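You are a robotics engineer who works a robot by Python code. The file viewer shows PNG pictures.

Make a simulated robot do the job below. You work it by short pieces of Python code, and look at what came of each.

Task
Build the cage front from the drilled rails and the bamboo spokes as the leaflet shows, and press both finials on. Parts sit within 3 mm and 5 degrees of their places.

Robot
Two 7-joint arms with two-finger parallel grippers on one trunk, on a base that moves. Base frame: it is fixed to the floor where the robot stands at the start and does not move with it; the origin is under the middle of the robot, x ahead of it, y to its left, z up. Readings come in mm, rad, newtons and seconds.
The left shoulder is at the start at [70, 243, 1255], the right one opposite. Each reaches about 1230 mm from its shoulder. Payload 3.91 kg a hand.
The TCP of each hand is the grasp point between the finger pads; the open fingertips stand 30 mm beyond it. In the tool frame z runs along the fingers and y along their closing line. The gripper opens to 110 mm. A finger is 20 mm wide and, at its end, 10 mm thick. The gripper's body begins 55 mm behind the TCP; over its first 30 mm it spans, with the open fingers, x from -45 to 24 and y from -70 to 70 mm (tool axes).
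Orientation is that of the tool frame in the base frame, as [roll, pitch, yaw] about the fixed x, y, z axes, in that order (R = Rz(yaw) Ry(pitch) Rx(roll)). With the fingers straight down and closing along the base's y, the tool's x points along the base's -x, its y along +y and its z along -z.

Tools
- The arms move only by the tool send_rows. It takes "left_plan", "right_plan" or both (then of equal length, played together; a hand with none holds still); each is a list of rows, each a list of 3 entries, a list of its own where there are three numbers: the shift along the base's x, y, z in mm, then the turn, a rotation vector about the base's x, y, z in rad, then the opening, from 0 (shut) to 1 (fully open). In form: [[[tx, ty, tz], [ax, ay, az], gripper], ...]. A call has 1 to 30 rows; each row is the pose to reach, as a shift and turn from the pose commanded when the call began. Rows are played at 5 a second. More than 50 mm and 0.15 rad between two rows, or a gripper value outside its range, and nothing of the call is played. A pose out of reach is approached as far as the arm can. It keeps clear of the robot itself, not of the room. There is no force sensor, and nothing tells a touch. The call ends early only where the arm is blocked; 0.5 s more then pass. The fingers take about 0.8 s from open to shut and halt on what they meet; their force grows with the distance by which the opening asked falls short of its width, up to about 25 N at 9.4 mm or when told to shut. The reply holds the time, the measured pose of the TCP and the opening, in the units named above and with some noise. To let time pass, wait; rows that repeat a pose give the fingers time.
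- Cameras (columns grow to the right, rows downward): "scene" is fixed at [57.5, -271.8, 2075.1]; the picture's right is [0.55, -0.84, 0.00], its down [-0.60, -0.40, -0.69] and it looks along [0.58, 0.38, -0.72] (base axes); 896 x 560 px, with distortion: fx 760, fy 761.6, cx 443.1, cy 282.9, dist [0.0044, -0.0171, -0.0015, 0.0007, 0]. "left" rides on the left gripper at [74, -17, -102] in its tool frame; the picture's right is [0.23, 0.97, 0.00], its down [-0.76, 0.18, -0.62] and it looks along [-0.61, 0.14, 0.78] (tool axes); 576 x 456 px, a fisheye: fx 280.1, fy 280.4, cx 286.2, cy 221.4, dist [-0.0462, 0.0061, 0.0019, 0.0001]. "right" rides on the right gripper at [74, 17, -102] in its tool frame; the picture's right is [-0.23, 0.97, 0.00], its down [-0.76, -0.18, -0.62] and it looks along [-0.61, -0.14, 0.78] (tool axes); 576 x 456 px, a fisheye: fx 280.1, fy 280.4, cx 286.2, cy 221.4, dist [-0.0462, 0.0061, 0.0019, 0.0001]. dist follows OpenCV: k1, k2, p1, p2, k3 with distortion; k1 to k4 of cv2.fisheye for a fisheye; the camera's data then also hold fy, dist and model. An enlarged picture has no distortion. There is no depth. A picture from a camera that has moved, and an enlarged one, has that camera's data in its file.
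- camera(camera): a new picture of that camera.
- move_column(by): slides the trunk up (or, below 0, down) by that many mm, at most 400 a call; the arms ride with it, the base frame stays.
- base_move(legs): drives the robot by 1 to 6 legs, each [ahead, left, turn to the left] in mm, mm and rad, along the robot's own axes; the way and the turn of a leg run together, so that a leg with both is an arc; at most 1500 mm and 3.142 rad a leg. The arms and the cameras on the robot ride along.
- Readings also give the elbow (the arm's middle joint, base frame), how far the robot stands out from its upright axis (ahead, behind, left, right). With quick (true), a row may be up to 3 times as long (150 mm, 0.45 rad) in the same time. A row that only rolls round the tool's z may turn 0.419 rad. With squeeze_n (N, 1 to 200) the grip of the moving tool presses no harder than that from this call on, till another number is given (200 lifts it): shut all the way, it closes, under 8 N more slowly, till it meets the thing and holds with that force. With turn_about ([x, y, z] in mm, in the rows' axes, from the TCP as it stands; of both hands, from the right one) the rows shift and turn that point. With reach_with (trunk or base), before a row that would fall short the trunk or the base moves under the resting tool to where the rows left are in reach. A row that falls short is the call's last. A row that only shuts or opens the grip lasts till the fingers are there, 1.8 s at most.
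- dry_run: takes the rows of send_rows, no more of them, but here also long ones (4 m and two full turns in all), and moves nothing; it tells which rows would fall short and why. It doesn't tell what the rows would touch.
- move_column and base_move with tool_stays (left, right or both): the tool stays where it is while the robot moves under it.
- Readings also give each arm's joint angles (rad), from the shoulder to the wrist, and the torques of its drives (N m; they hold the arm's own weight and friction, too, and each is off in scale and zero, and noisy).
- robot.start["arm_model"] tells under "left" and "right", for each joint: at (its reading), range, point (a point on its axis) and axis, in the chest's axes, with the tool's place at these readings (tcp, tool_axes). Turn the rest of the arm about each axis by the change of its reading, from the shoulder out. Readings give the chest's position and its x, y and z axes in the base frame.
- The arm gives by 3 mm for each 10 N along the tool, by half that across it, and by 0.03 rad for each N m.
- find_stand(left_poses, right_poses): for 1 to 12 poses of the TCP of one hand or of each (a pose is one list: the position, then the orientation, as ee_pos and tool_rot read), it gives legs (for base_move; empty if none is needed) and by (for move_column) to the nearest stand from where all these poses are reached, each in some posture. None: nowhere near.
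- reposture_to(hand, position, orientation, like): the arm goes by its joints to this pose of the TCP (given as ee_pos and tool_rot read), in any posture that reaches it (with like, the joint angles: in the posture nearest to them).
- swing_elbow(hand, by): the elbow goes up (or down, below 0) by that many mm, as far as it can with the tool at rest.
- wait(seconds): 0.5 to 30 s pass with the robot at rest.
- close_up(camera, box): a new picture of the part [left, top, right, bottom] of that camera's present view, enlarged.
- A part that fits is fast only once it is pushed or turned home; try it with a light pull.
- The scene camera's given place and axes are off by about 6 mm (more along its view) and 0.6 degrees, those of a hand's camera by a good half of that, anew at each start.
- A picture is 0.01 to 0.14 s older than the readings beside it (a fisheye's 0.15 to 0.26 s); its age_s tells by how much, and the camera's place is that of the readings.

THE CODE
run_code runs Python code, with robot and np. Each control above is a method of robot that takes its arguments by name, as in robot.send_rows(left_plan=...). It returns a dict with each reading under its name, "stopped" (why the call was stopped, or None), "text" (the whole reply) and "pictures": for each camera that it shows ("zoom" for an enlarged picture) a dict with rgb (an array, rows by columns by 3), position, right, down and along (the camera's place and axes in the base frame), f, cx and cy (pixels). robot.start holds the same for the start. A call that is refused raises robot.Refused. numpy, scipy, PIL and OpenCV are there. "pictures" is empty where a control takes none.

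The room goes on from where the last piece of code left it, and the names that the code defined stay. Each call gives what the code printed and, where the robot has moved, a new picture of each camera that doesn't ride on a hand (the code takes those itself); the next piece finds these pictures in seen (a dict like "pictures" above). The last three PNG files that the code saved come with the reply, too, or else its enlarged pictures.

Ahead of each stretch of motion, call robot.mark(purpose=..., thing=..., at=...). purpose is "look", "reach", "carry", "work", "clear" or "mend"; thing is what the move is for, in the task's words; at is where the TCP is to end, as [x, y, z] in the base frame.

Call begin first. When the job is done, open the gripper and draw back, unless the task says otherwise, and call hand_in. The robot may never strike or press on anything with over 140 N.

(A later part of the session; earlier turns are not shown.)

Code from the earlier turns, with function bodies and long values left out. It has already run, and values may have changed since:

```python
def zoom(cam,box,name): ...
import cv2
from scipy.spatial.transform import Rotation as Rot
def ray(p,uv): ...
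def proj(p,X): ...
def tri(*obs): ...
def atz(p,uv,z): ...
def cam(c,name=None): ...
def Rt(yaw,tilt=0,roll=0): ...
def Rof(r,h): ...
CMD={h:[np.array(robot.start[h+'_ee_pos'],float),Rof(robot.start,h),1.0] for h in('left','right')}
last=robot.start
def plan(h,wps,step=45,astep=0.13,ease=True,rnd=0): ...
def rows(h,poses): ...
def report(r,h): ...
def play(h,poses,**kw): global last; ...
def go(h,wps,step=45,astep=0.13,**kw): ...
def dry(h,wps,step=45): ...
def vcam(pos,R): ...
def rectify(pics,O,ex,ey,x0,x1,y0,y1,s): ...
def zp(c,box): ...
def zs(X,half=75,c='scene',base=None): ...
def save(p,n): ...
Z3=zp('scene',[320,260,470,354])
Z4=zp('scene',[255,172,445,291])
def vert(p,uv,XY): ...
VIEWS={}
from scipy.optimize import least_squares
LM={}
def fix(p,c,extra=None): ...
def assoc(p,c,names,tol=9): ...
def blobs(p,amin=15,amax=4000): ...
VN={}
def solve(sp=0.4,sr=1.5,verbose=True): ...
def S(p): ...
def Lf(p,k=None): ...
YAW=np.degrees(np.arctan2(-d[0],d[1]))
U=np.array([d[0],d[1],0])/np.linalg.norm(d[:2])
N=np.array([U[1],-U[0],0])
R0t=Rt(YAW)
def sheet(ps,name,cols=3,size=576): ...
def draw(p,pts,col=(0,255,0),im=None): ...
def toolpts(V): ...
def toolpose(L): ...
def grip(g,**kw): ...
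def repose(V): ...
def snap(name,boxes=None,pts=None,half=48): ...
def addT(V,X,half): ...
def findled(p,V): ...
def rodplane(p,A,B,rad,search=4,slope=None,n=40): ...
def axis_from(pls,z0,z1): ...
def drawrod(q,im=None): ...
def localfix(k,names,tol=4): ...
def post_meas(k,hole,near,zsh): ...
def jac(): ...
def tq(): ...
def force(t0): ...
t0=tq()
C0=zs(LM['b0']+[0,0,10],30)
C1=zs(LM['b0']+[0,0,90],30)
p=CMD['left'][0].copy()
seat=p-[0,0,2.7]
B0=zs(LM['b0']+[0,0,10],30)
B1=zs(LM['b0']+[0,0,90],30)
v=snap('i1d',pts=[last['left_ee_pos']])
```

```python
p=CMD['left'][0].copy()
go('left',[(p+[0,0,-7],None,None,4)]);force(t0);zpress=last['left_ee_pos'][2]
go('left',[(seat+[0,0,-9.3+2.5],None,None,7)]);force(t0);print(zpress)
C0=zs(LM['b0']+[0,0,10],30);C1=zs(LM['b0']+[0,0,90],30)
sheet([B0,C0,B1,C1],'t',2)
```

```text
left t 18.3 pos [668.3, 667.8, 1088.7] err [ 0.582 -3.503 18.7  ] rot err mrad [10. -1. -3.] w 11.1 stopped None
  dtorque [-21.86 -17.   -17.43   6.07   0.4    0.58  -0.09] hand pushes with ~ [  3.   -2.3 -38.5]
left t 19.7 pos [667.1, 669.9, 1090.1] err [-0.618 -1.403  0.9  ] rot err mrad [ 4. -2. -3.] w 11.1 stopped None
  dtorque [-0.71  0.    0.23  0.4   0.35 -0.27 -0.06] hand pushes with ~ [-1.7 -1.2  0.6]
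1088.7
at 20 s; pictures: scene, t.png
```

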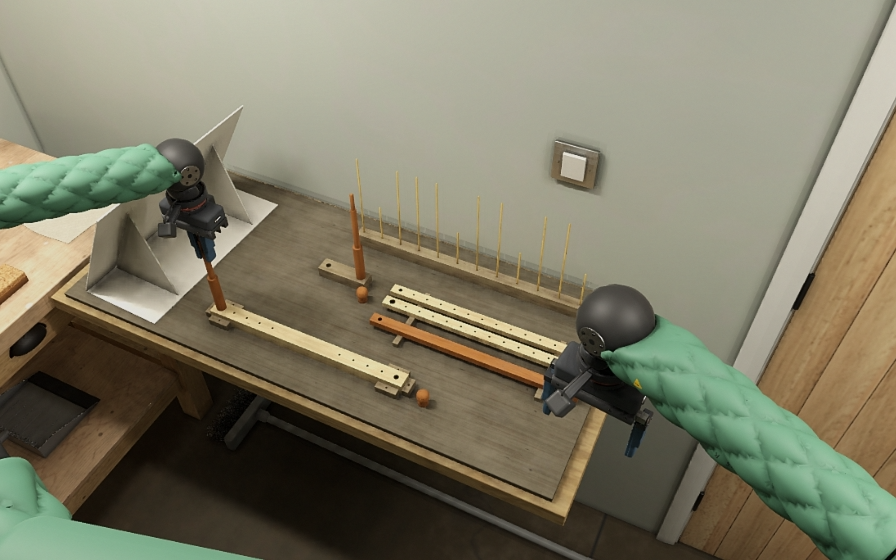

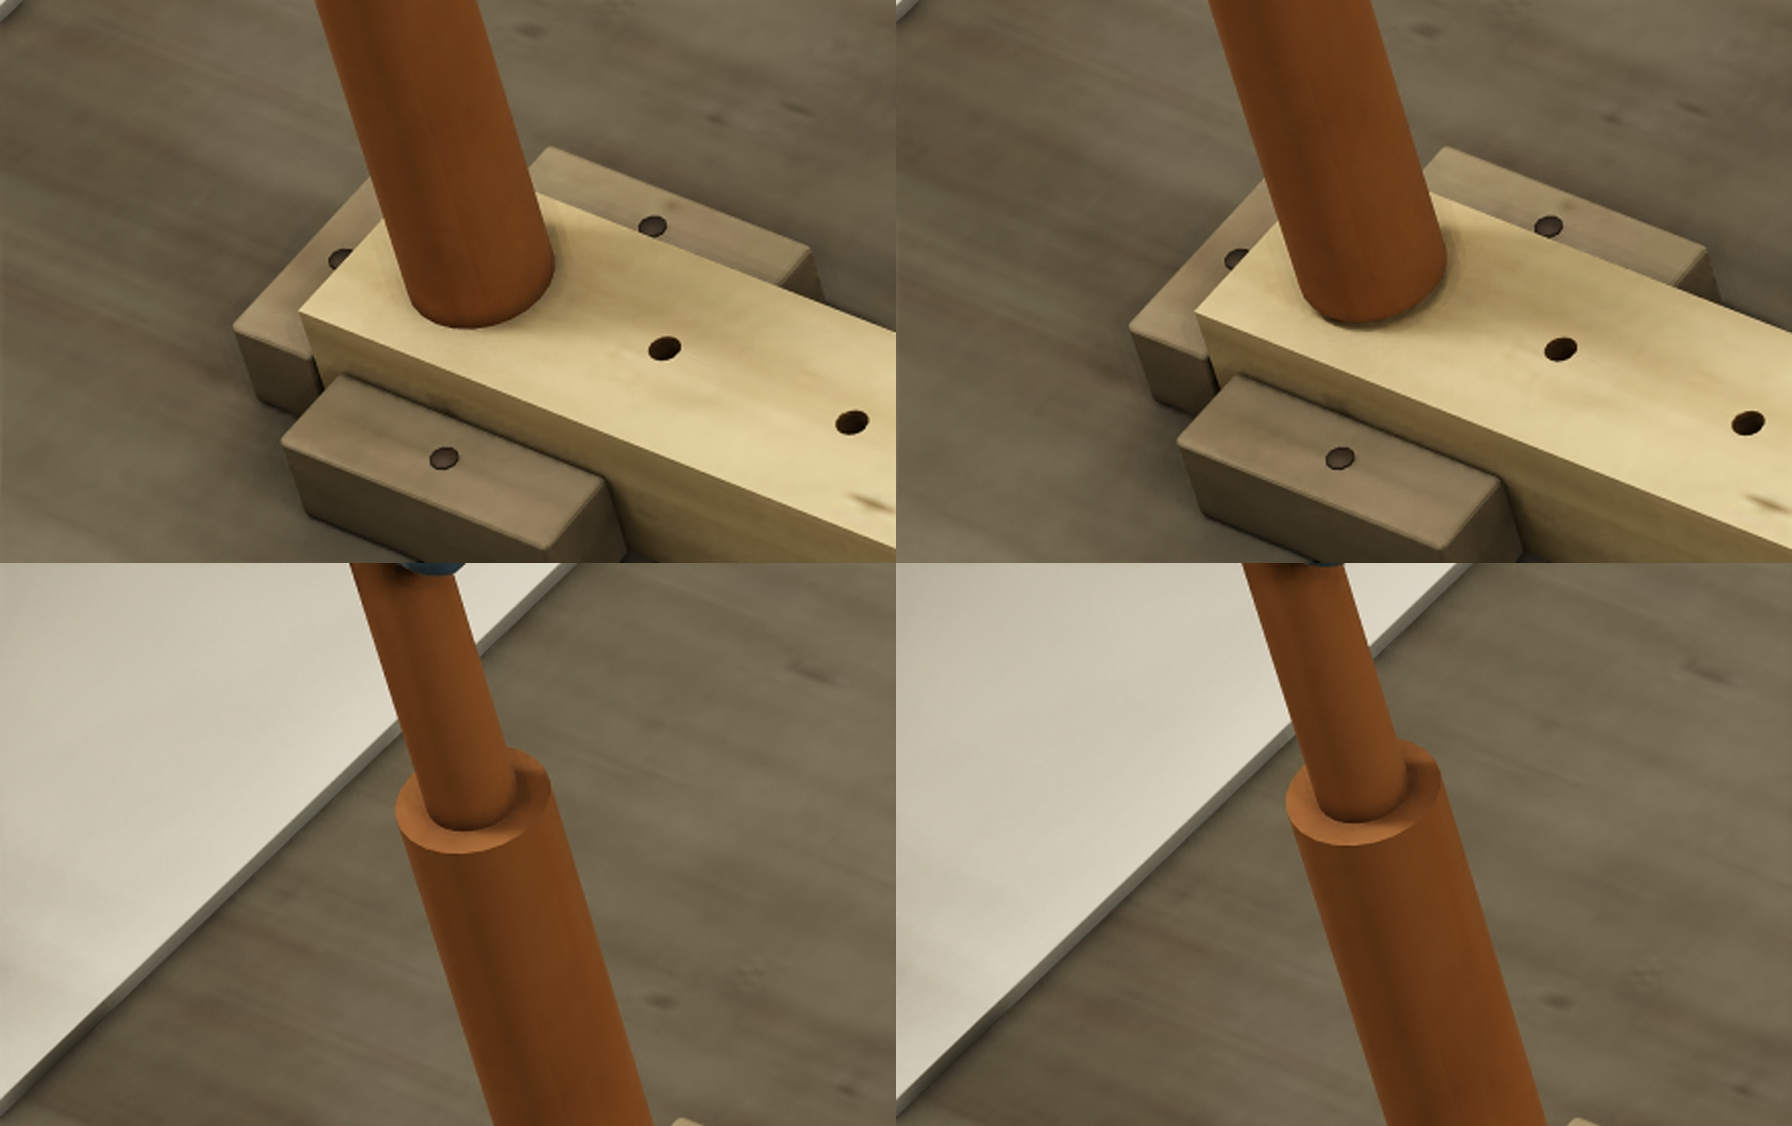

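```python
OFF=np.array([-0.5,-1.4,2.0])
T=VIEWS['a']['T'];P2=tri((S(Z4),(455,106)),(Lf(T[4],'a'),(116,331)));print(P2);P2=P2[0]
p=CMD['left'][0].copy()
go('left',[(p+[0,0,-3.5],None,None,4)])
robot.mark(purpose='clear',thing='first post',at=[p[0],p[1],1185])
grip(0.3)
g=np.array([P2[0],P2[1],1097])-OFF
go('left',[((p[0],p[1],1178),None,None,40)])
robot.mark(purpose='reach',thing='second post',at=g.tolist())
go('left',[((p[0]+25,p[1]-20,1195),None,None),((g[0]-20,g[1]+16,1195),None,None),((g[0],g[1],1172),None,None,35),(g,None,None,30)])
v=snap('g2',pts=[(P2[0],P2[1],1095),(P2[0],P2[1],1000),LM['m1'],LM['u4']]);v['S']=[zs(v['pos'])]
c=P2*[1,1,0];localfix('g2',[n for n in LM if n[0] in 'muc'])
pls=[rodplane(S(v['S'][0]),c+[0,0,1015],c+[0,0,1060],6),rodplane(Lf(v['T'][0],'g2'),c+[0,0,1060],c+[0,0,1095],6),rodplane(Lf(v['T'][1],'g2'),c+[0,0,930],c+[0,0,995],10)]
a,b,e=axis_from(pls,920,1080);print(a,b,e,'in tool',v['R'].T@(b-v['pos']-VN['g2'][:3]))
sheet([drawrod(q) for q in pls],'t',3)
```

```text
(array([ 891.6,  486.3, 1142.5]), [0.0, 0.0])
left t 20.4 pos [667.7, 668.9, 1088.8] err [-0.018 -2.403  3.1  ] rot err mrad [ 5. -3. -3.] w 11.1 stopped None
left t 20.9 pos [667.2, 669.4, 1089.6] err [-0.518 -1.903  3.9  ] rot err mrad [ 2.  1. -2.] w 33.1 stopped None
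left t 22.0 pos [667.2, 669.4, 1180.3] err [-0.518 -1.903  2.3  ] rot err mrad [ 2.  3. -2.] w 33.1 stopped None
left t 24.7 pos [892.5, 486.4, 1098.5] err [ 0.4 -1.3  3.5] rot err mrad [ 2.  3. -2.] w 33.1 stopped None
  view g2 ['c0', 'm0', 'm1', 'm2', 'm3', 'm4', 'm5', 'm6', 'm7', 'u0', 'u1', 'u2', 'u3', 'u4', 'u5', 'u6', 'u7'] [-0.6 -1.1  0.4 -4.5  0.6  0.5] res 0.04
[891.35  486.126 920.   ] [ 890.659  485.98  1080.   ] [-0.   -0.    0.02 -0.    0.01 -0.03] in tool [ 1.018  0.794 18.916]
at 25 s; pictures: scene
```

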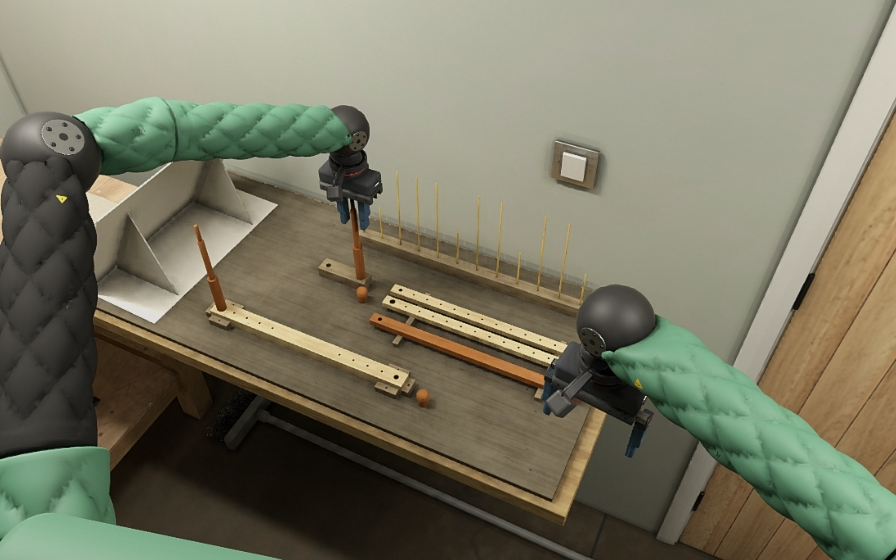

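```python
p=CMD['left'][0].copy()
grip(0.0)
tgt=np.array([LM['b13'][0]+0.75,LM['b13'][1]+2.2,p[2]+26])
robot.mark(purpose='carry',thing='second post',at=(tgt-[0,0,26]).tolist())
go('left',[(p+[0,0,38],None,None,20),(p+[-20,-22,60],None,None,35),(tgt+[18,22,26],None,None),(tgt+[0,0,8],None,None,25),(tgt,None,None,12)])
a,b=post_meas('i2','b13','b11',LM['b13'][2]+26)
```

```text
left t 25.4 pos [892.1, 486.5, 1098.5] err [ 0.  -1.2  3.5] rot err mrad [-1.  4. -1.] w 10.8 stopped None
left t 28.1 pos [717.6, 270.8, 1123.3] err [-1.233 -1.472  2.3  ] rot err mrad [-1.  4. -1.] w 10.8 stopped None
  view i2 ['b10', 'b11', 'b12'] [ 0.4 -0.4  0.8  0.1 -0.6 -0.6] res 0.2
tip [716.438 269.996 924.267] top [ 713.716  268.573 1124.267] [ 0.01 -0.05  0.08 -0.04 -0.    0.02 -0.03  0.01] need [ 1.64  0.08 -6.  ] lean [-2.722 -1.423]
at 28 s; pictures: scene, t.png
```

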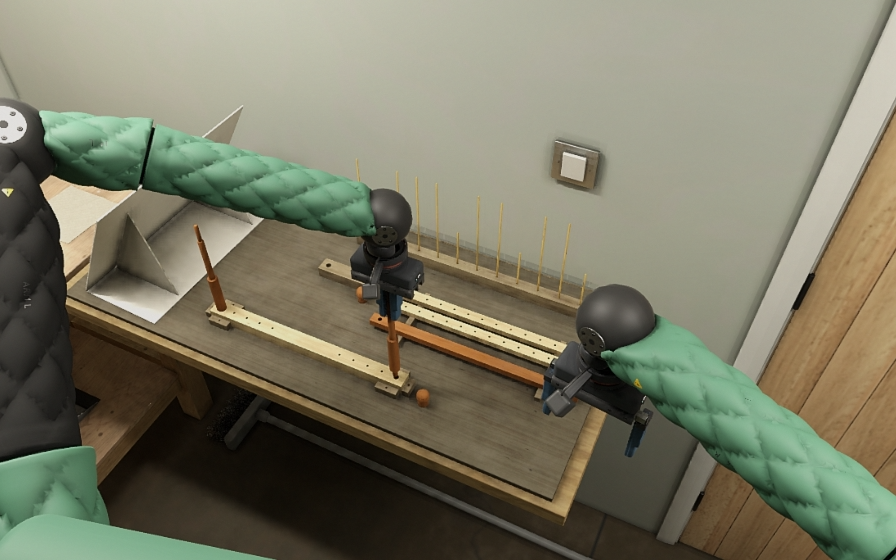

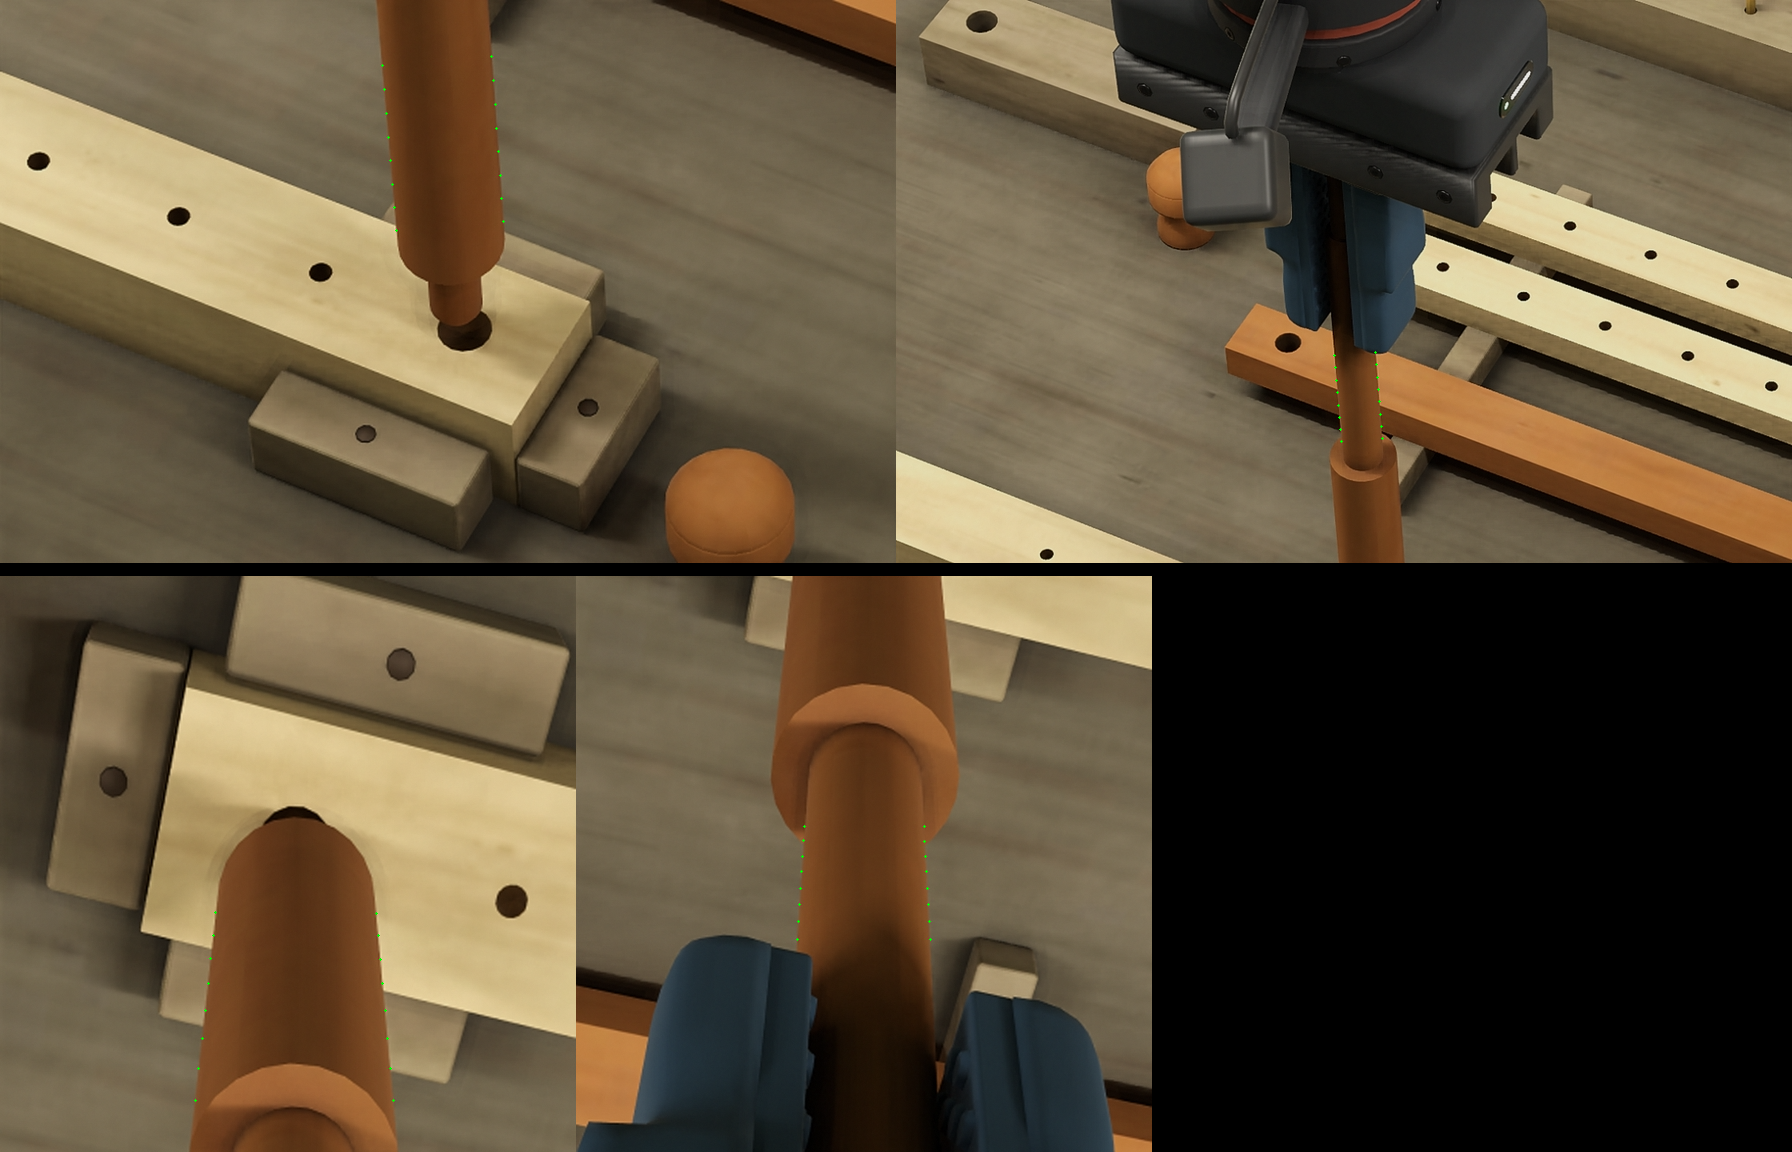

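```python
def scene_holes(names,half=50,tol=3,show=True):
    out={}
    for n in names:
        if n in out: continue
        z=zs(LM[n],half)
        for m,uv in assoc(z,'scene',names,tol):
            o,d=ray(S(z),uv);out.setdefault(m,o+d*(LM[m][2]-o[2])/d[2])
    if show: print({n:(out[n]-LM[n])[:2].round(2).tolist() for n in out})
    return out
h=scene_holes(['b1','b2','b3','b4','b9','b10','b11','b12'])
v=VIEWS['i2']
print(atz(S(v['S'][0]),(464.5,330),LM['b13'][2])-LM['b13'])
def circ(p,C,r,im=None,col=(0,255,0),n=24,ax=(N,U)):
    im=(p['rgb'] if im is None else im).copy()
    for t in np.linspace(0,2*np.pi,n,endpoint=False):
        u,w=proj(p,C+r*(np.cos(t)*ax[0]+np.sin(t)*ax[1]));cv2.circle(im,(int(round(u)),int(round(w))),1,col,-1)
    return im
zsh=LM['b13'][2]+25.3
on=lambda z:a+(b-a)*(z-a[2])/(b[2]-a[2])
ims=[]
for p in (S(v['S'][0]),S(v['S'][1]),Lf(v['T'][0],'i2'),Lf(v['T'][2],'i2')):
    im=circ(p,on(zsh),10);im=circ(p,on(zsh+87),10,im);im=circ(p,LM['b13'],5.15,im,(0,255,255));ims.append(im)
sheet(ims,'t',2)
```

```text
{'b1': [-0.46, -0.21], 'b2': [-0.42, -0.22], 'b3': [-0.4, -0.21], 'b4': [-0.37, -0.21], 'b9': [-0.12, -0.18], 'b10': [-0.09, -0.18], 'b11': [-0.06, -0.17], 'b12': [-0.02, -0.17]}
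[-0.083 -0.372  0.033]
at 28 s; pictures: t.png
```

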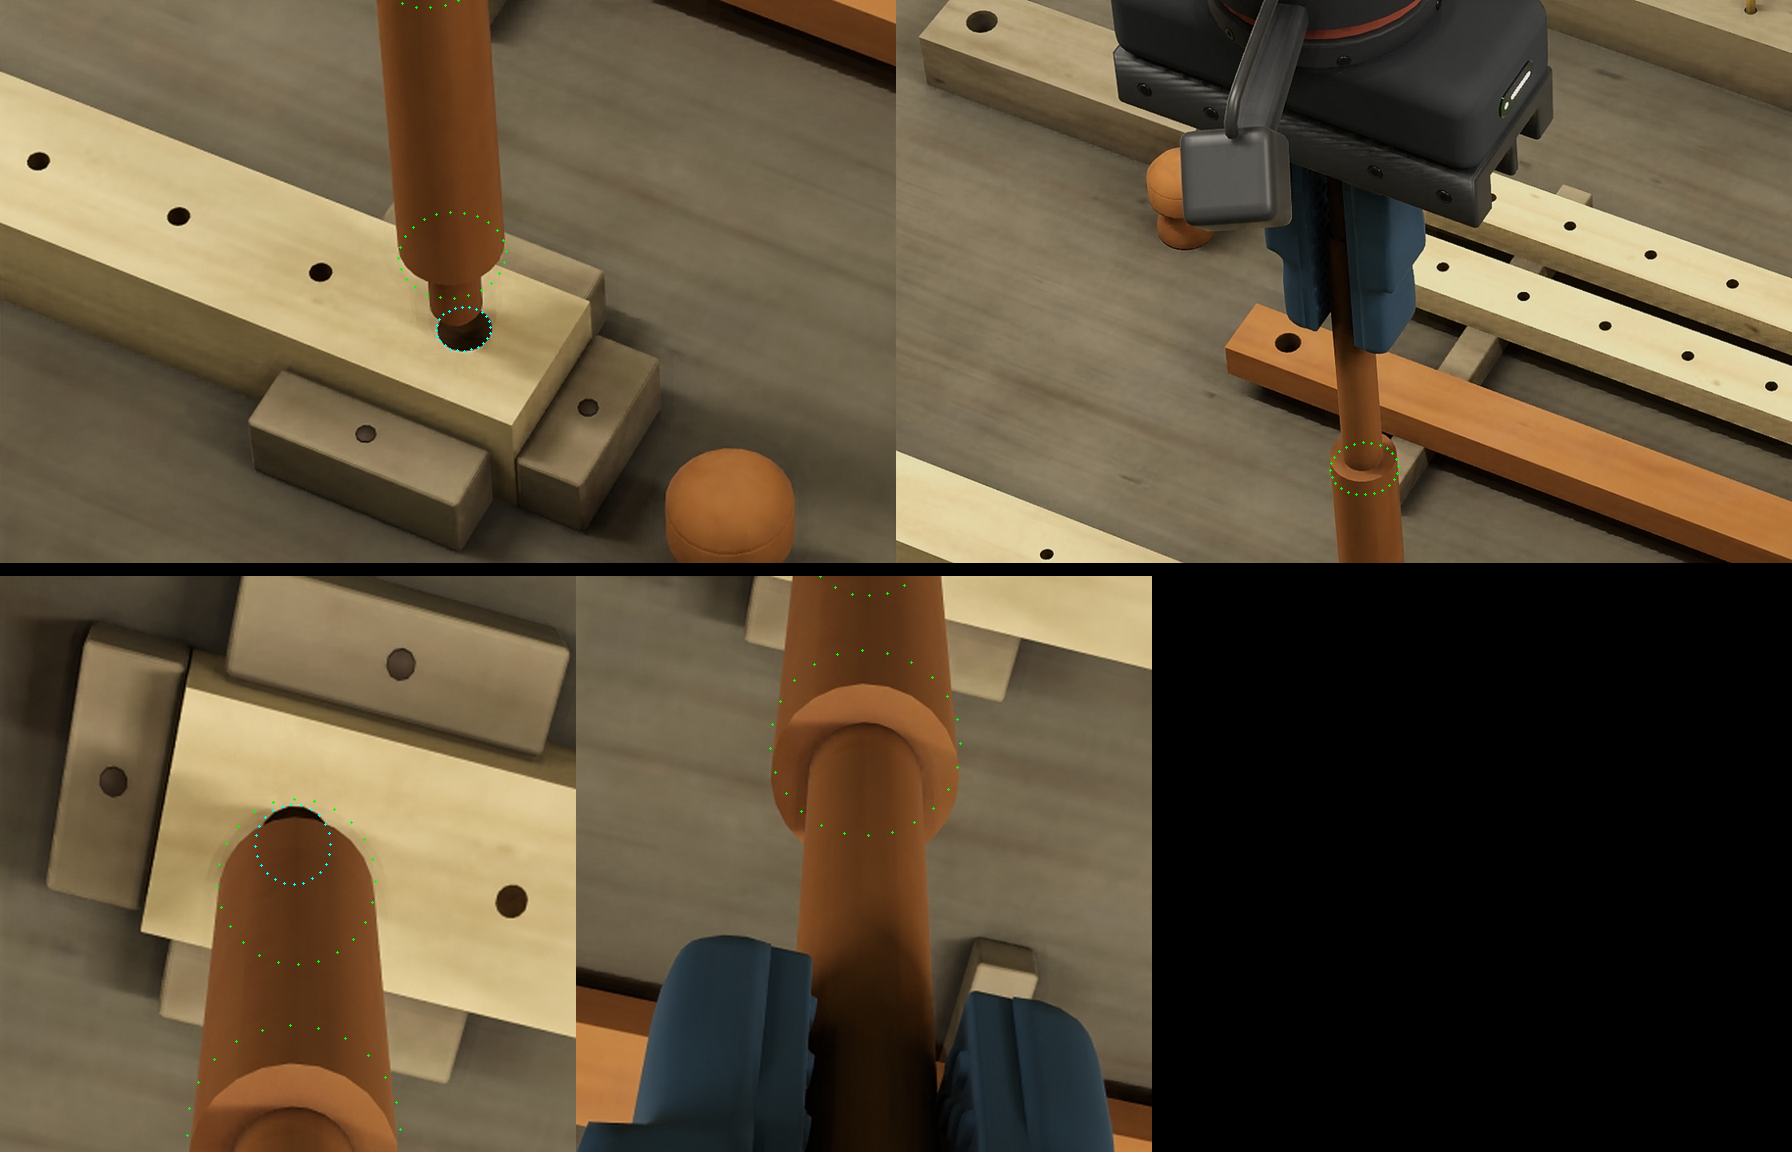

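```python
def fitcirc(obs,C0,r,zprior=None):
    """obs: (pic, [(u,v) points on rim]) ; horizontal circle of radius r"""
    def res(C):
        out=[]
        for p,pts in obs:
            for uv in pts:
                o,d=ray(p,uv);X=o+d*(C[2]-o[2])/d[2];out.append(np.linalg.norm(X[:2]-C[:2])-r)
        if zprior: out.append((C[2]-zprior[0])/zprior[1]*0.15)
        return out
    s=least_squares(res,np.array(C0,float));return s.x.round(2),np.abs(s.fun).max().round(2)
print(fitcirc([(S(v['S'][0]),[(398,248),(452,285),(504,240),(415,274),(490,271)]),(Lf(v['T'][0],'i2'),[(297,817-576),(220,880-576),(372,880-576),(240,840-576),(352,840-576)])],on(zsh),9.95))
print(fitcirc([(S(v['S'][1]),[(1331-896,456),(1396-896,454),(1365-896,481)]),(Lf(v['T'][2],'i2'),[(865-576,684-576),(771-576,775-576),(959-576,775-576)]),(Lf(v['T'][0],'i2'),[(298,1064-576)])],on(zsh+87),9.95))
print(LM['b13'],v['pos'])
```

```text
(array([717.43, 270.55, 945.61]), np.float64(0.33))
(array([ 716.84,  270.18, 1034.32]), np.float64(0.56))
[718.083 270.072 918.267] [ 717.6  270.8 1123.3]
at 28 s; pictures: none, as the robot has not moved
```

```python
t0=tq();p=CMD['left'][0].copy()
robot.mark(purpose='work',thing='second post',at=(p+[0.6,-0.6,-27]).tolist())
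go('left',[(p+[0.6,-0.6,-4],None,None,5),(p+[0.6,-0.6,-32],None,None,7)]);force(t0)
save(zs(LM['b13']+[0,0,10],35),'t')
```

```text
left t 29.5 pos [719.2, 270.6, 1098.9] err [-0.233 -1.072  9.9  ] rot err mrad [ 2.  1. -1.] w 10.8 stopped None
  dtorque [-10.27  -0.27  -5.72   2.66   0.07   0.21  -0.06] hand pushes with ~ [  0.7  -1.  -15.1]
at 30 s; pictures: scene, t.png
```

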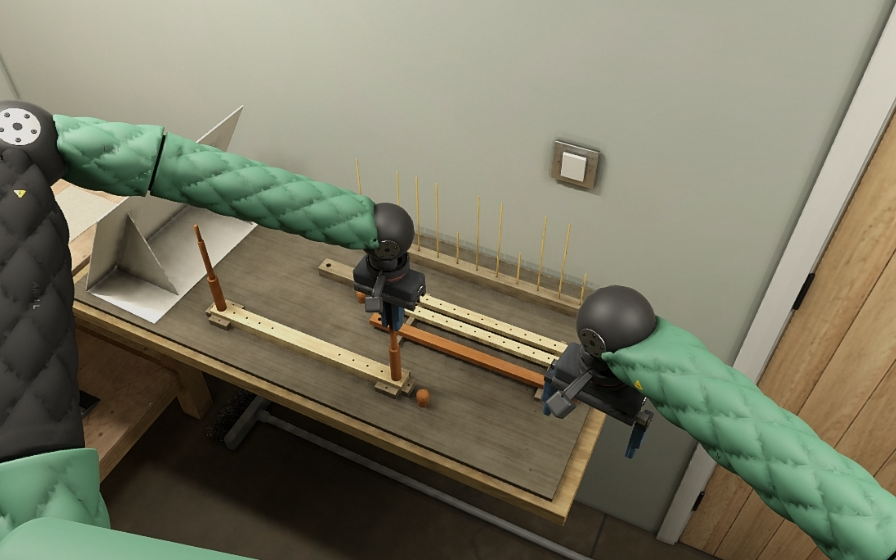

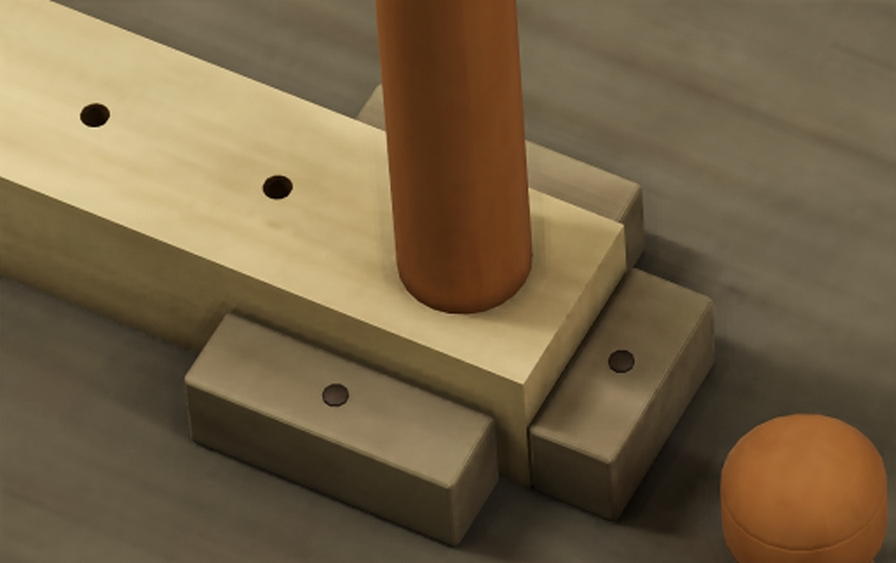

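```python
for n in h: LM[n]=h[n]
LM['b0']=LM['b0']+[-0.5,-0.21,0];LM['b13']=LM['b13']+[0,-0.17,0]
def railfit(f,idx=range(14),D=None):
    D=LM if D is None else D
    ii=[i for i in idx if f+str(i) in D];X=np.array([D[f+str(i)] for i in ii]);A=np.stack([np.ones(len(ii)),np.array(ii)-6.5],1)
    c=np.linalg.lstsq(A,X,rcond=None)[0];return c[0],c[1],np.degrees(np.arctan2(c[1][0],-c[1][1]))
for f in 'bmu': print(f,railfit(f,range(11) if f!='b' else range(14)))
mc,md,my=railfit('m',range(11))
print('rail corners',[atz(S(Z3),uv,LM['m0'][2]) for uv in[(402,212),(371,254),(450,145),(419,185)]],[atz(S(Z3),uv,LM['c0'][2]) for uv in[(326,316),(295,358)]])
print('thick',vert(S(Z3),(372,276),atz(S(Z3),(371,254),LM['m0'][2])),vert(S(Z3),(297,384),atz(S(Z3),(295,358),LM['c0'][2])))
OFF=np.array([-0.5,-1.4,2.4])
p=CMD['left'][0].copy();Rr=Rt(my+90)
g=np.array([mc[0],mc[1],mc[2]+42])-OFF
W=[((p[0],p[1],1178),None,None,40),((p[0]+55,p[1]-25,1185),Rt(my+25),None),(g+[-15,7,55],Rt(my+82),0.24),(g,Rr,0.24,25)]
dry('left',W)
```

```text
b (array([691.377, 469.486, 918.304]), array([  4.111, -30.704,  -0.003]), np.float64(7.625781108628365))
m (array([897.351, 189.196, 916.605]), array([  4.081, -30.72 ,  -0.   ]), np.float64(7.5678901338440685))
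u (array([932.838, 194.036, 916.687]), array([  4.084, -30.721,  -0.001]), np.float64(7.571818266933507))
rail corners [array([879.2, 407.8, 916.6]), array([857.4, 405.1, 916.6]), array([914.4, 412.5, 916.6]), array([892.8, 410.4, 916.6])] [array([824.9, 400.1, 918.3]), array([804.1, 397.5, 918.3])]
thick [857.2 405.3 905.3] [803.9 397.7 904.9]
17 left hand would fall short: row 13, 14, 15, 16, 17 (row 13: joint 1, 2 at its end (1 is at the shoulder); short by 13.0 mm and 0.052 rad; another posture of the arm reaches the last pose; with reach_with the robot looks for a place from which the rows are in reach)
at 30 s; pictures: scene
```

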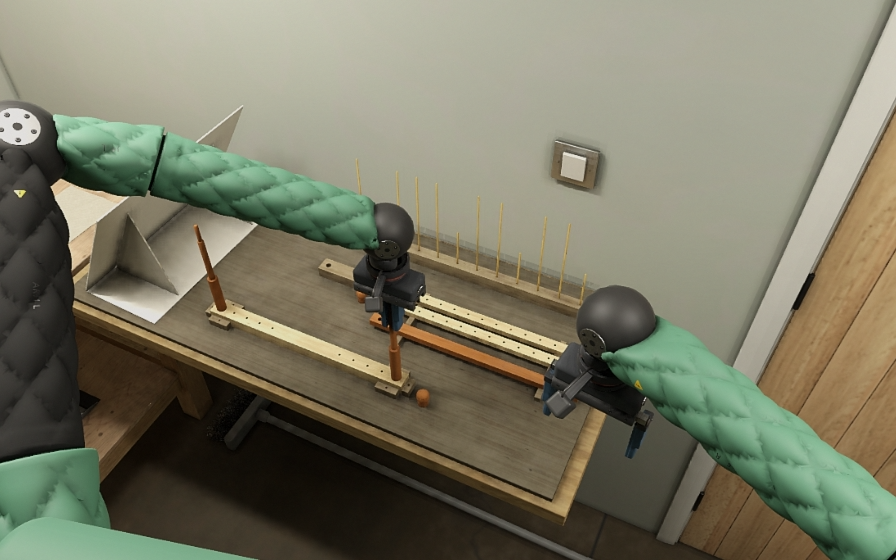

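```python
AM=robot.start['arm_model']['left'];RNG=np.array(AM['range'])
def fk(q):
    dq=np.array(q)-AM['at'];R=np.eye(3);t=np.zeros(3);pt=[]
    for i in range(7):
        a=R@np.array(AM['axis'][i]);c=R@np.array(AM['point'][i])+t;pt.append(c)
        Q=Rot.from_rotvec(a/np.linalg.norm(a)*dq[i]).as_matrix();R=Q@R;t=Q@(t-c)+c
    C=np.array(last['chest axes']).T;c0=np.array(last['chest position'])
    return c0+C@(R@np.array(AM['tcp'])+t),C@R@np.array(AM['tool_axes']).T,[c0+C@x for x in pt]
def ik(P,R,q0,ez=None):
    def res(q):
        p,Q,pt=fk(q);return np.concatenate([p-P,Rot.from_matrix(Q@R.T).as_rotvec()*300,(q-q0)*0.3,[(pt[3][2]-ez)*0.05] if ez else []])
    s=least_squares(res,np.clip(q0,RNG[:,0]+.01,RNG[:,1]-.01),bounds=(RNG[:,0],RNG[:,1]));return s.x,np.abs(s.fun[:6]).max()
qn=np.array(last['left_joint angles']);print(qn,fk(qn)[0],last['left_ee_pos'],last['left_elbow'])
qa,e=ik(np.array([719,271,1270.]),R0t,qn,last['left_elbow'][2]+60);print(qa,e)
qb0=np.array([qa[0]+np.pi,np.pi-qa[1],qa[2]-np.pi*np.sign(qa[2]),*qa[3:]])
for P,R,ez in [((780,230,1270),Rt(my+45),1400),((897,189,932),Rr,1350),((691,470,1200),Rr,1450),((1075,65,1020),Rt(YAW,15),1250),((1005,565,1200),Rt(YAW,15),1400),((670,640,1300),Rt(YAW,15),1450),((860,460,930),R0t,1400)]:
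    for q0 in (qb0,np.array([qb0[0],qb0[1],qa[2]+np.pi*np.sign(qa[2])*1,*qa[3:]]))[:1]:
        q,e=ik(np.array(P,float),R,q0,ez);print(P,q,round(e,2),fk(q)[2][3].round())
qb,e=ik(np.array([780,230,1270.]),Rt(my+45),qb0,1400)
for s in np.linspace(0,1,9):
    p_,R_,pt=fk(qa+(qb-qa)*s);print(p_.round(),pt[3].round(),R_[:,2].round(2))
```

```text
[-0.84   2.389  0.682  1.962  1.957 -1.098  1.016] [ 709.368  267.367 1105.212] [719.2, 270.6, 1098.9] [390.9, 598.1, 1511.1]
[-0.654  2.404  0.73   1.861  2.16  -1.305  0.895] 0.00011193039352769664
(780, 230, 1270) [ 1.944  0.795 -1.701  1.709  1.849 -1.67   1.828] 0.0 [ 448.  600. 1400.]
(897, 189, 932) [ 1.809  0.493 -2.242  1.412  1.905 -1.072  2.463] 0.0 [ 551.  470. 1350.]
(691, 470, 1200) [ 2.48   1.098 -2.465  1.874  1.914 -1.425  2.278] 0.0 [ 256.  710. 1450.]
(1075, 65, 1020) [ 1.568  0.224 -1.698  0.865  1.464 -1.286  0.808] 0.0 [ 605.  324. 1250.]
(1005, 565, 1200) [ 1.972  0.762 -2.13   0.987  1.89  -1.257  0.28 ] 0.0 [ 457.  590. 1400.]
(670, 640, 1300) [ 2.807  1.331 -2.566  1.774  1.727 -1.512  0.462] 0.16 [ 147.  760. 1387.]
(860, 460, 930) [ 1.982  0.736 -2.566  1.437  2.052 -0.955  0.523] 0.01 [ 461.  588. 1394.]
[ 719.  271. 1270.] [ 345.  584. 1571.] [ 0. -0. -1.]
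[ 684.  465. 1327.] [ 208.  666. 1560.] [ 0.09 -0.01 -1.  ]
[ 624.  603. 1316.] [ 107.  729. 1487.] [ 0.15 -0.11 -0.98]
[ 594.  662. 1252.] [  67.  768. 1380.] [ 0.17 -0.26 -0.95]
[ 614.  641. 1181.] [  96.  781. 1276.] [ 0.14 -0.4  -0.9 ]
[ 670.  556. 1144.] [ 182.  768. 1212.] [ 0.07 -0.48 -0.87]
[ 729.  437. 1155.] [ 293.  731. 1211.] [-0.02 -0.45 -0.89]
[ 766.  318. 1202.] [ 393.  674. 1279.] [-0.06 -0.28 -0.96]
[ 780.  230. 1270.] [ 448.  600. 1400.] [ 0. -0. -1.]
at 30 s; pictures: none, as the robot has not moved
```

```python
p=CMD['left'][0].copy()
robot.mark(purpose='clear',thing='second post',at=[p[0],p[1],1250])
play('left',[(p+[0,0,6.5],R0t,0.0),(p+[0,0,6.5],R0t,0.3)])
go('left',[((p[0],p[1],1250),None,None,45)])
qn=np.array(last['left_joint angles']);print(qn,last['left_elbow'])
Pe=np.array([800,220,1250.]);Re=Rt(my+60)
qb,e=ik(Pe,Re,qb0,1400);print(qb,e)
robot.mark(purpose='reach',thing='middle rail',at=[897,189,932])
def reposture(P,R,q):
    global last
    r=robot.reposture_to(hand='left',position=list(map(float,P)),orientation=Rot.from_matrix(R).as_euler('xyz').tolist(),like=list(map(float,q)))
    last=r;CMD['left']=[np.array(P,float),R,CMD['left'][2]];report(r,'left');print(r['text'])
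try: reposture(Pe,Re,qb)
except robot.Refused as ex: print('refused',ex)
```

```text
left t 30.6 pos [718.9, 270.5, 1098.8] err [-0.533 -1.172  3.3  ] rot err mrad [-0.  6. -2.] w 32.9 stopped None
left t 32.0 pos [717.6, 267.0, 1255.7] err [-1.833 -4.672  5.7  ] rot err mrad [-2.  6. -2.] w 32.9 stopped None
[-0.672  2.381  0.766  1.899  2.126 -1.312  0.939] [347.7, 598.4, 1559.6]
[ 1.941  0.76  -1.741  1.673  1.845 -1.63   2.078] 0.0003547935394446822
left t 42.2 pos [799.2, 219.2, 1250.6] err [-0.8 -0.8  0.6] rot err mrad [-5.  3.  0.] w 32.9 stopped None
time_s: 42.2
left_ee_pos: [799.2, 219.2, 1250.6]
left_tool_rot: [3.141, -0.006, -1.962]
left_width: 32.9
left_joint angles: [1.911, 0.777, -1.676, 1.702, 1.824, -1.663, 2.107]
left_joint torques: [46.33, -10.41, 15.61, -5.98, 0.5, 0.73, 0.12]
left_elbow: [459.1, 594.7, 1388.2]
right_ee_pos: [628.4, -130.4, 1228.1]
right_tool_rot: [-3.14, -0.001, -3.141]
right_width: 110.0
right_joint angles: [1.817, 0.796, -1.506, 2.105, -1.307, 1.688, -1.812]
right_joint torques: [40.5, -2.26, 16.49, -4.67, 0.17, -0.05, 0.08]
right_elbow: [460.6, -605.2, 1354.1]
trunk travel left (down, up): [-700.0, 240.0]
robot x, y, heading: [1.4, -0.6, -0.001]
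stands out: [861.0, 270.0, 682.0, 684.0]
chest position: [11.8, -0.4, 1254.2]
chest axes: [[1.0, 0.0, -0.0099], [0.0, 1.0, -0.0002], [0.0099, 0.0002, 1.0]]
at 42 s; pictures: scene
```

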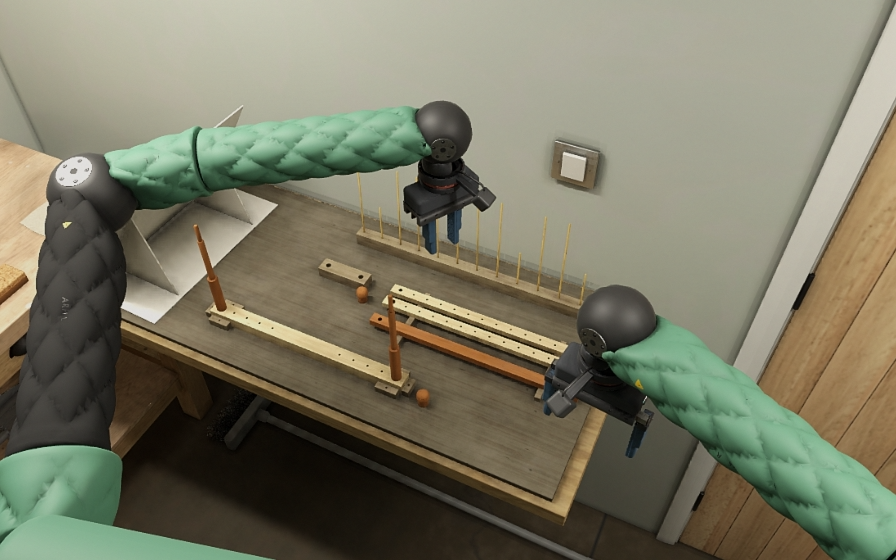

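```python
ZB=LM['b0'][2]
v=snap('r0',pts=[LM['b0']+[0,0,190],LM['b13']+[0,0,190],LM['b11'],LM['b2'],LM['m2'],LM['m7'],LM['m11'],LM['c13']],half=42)
v['S']=[zs(LM['b0']+[0,0,190],40),zs(LM['b13']+[0,0,190],40),zs(v['pos']+[0,0,30])]
sheet([v['L']]+v['T'][:2]+v['T'][4:7],'t');sheet(v['S'],'s',2)
OFF=np.zeros(3)
g=np.array([mc[0],mc[1],mc[2]+42])
W=[(g+[-10,3,60],Rr,0.24),(g,Rr,0.24,25)]
dry('left',W+[(g-[0,0,28],None,None),(g+[0,0,240],None,None),((691,470,1200),None,None),((691,470,1030),None,None)])
```

```text
28 every row is in reach
at 42 s; pictures: scene, t.png, s.png
```

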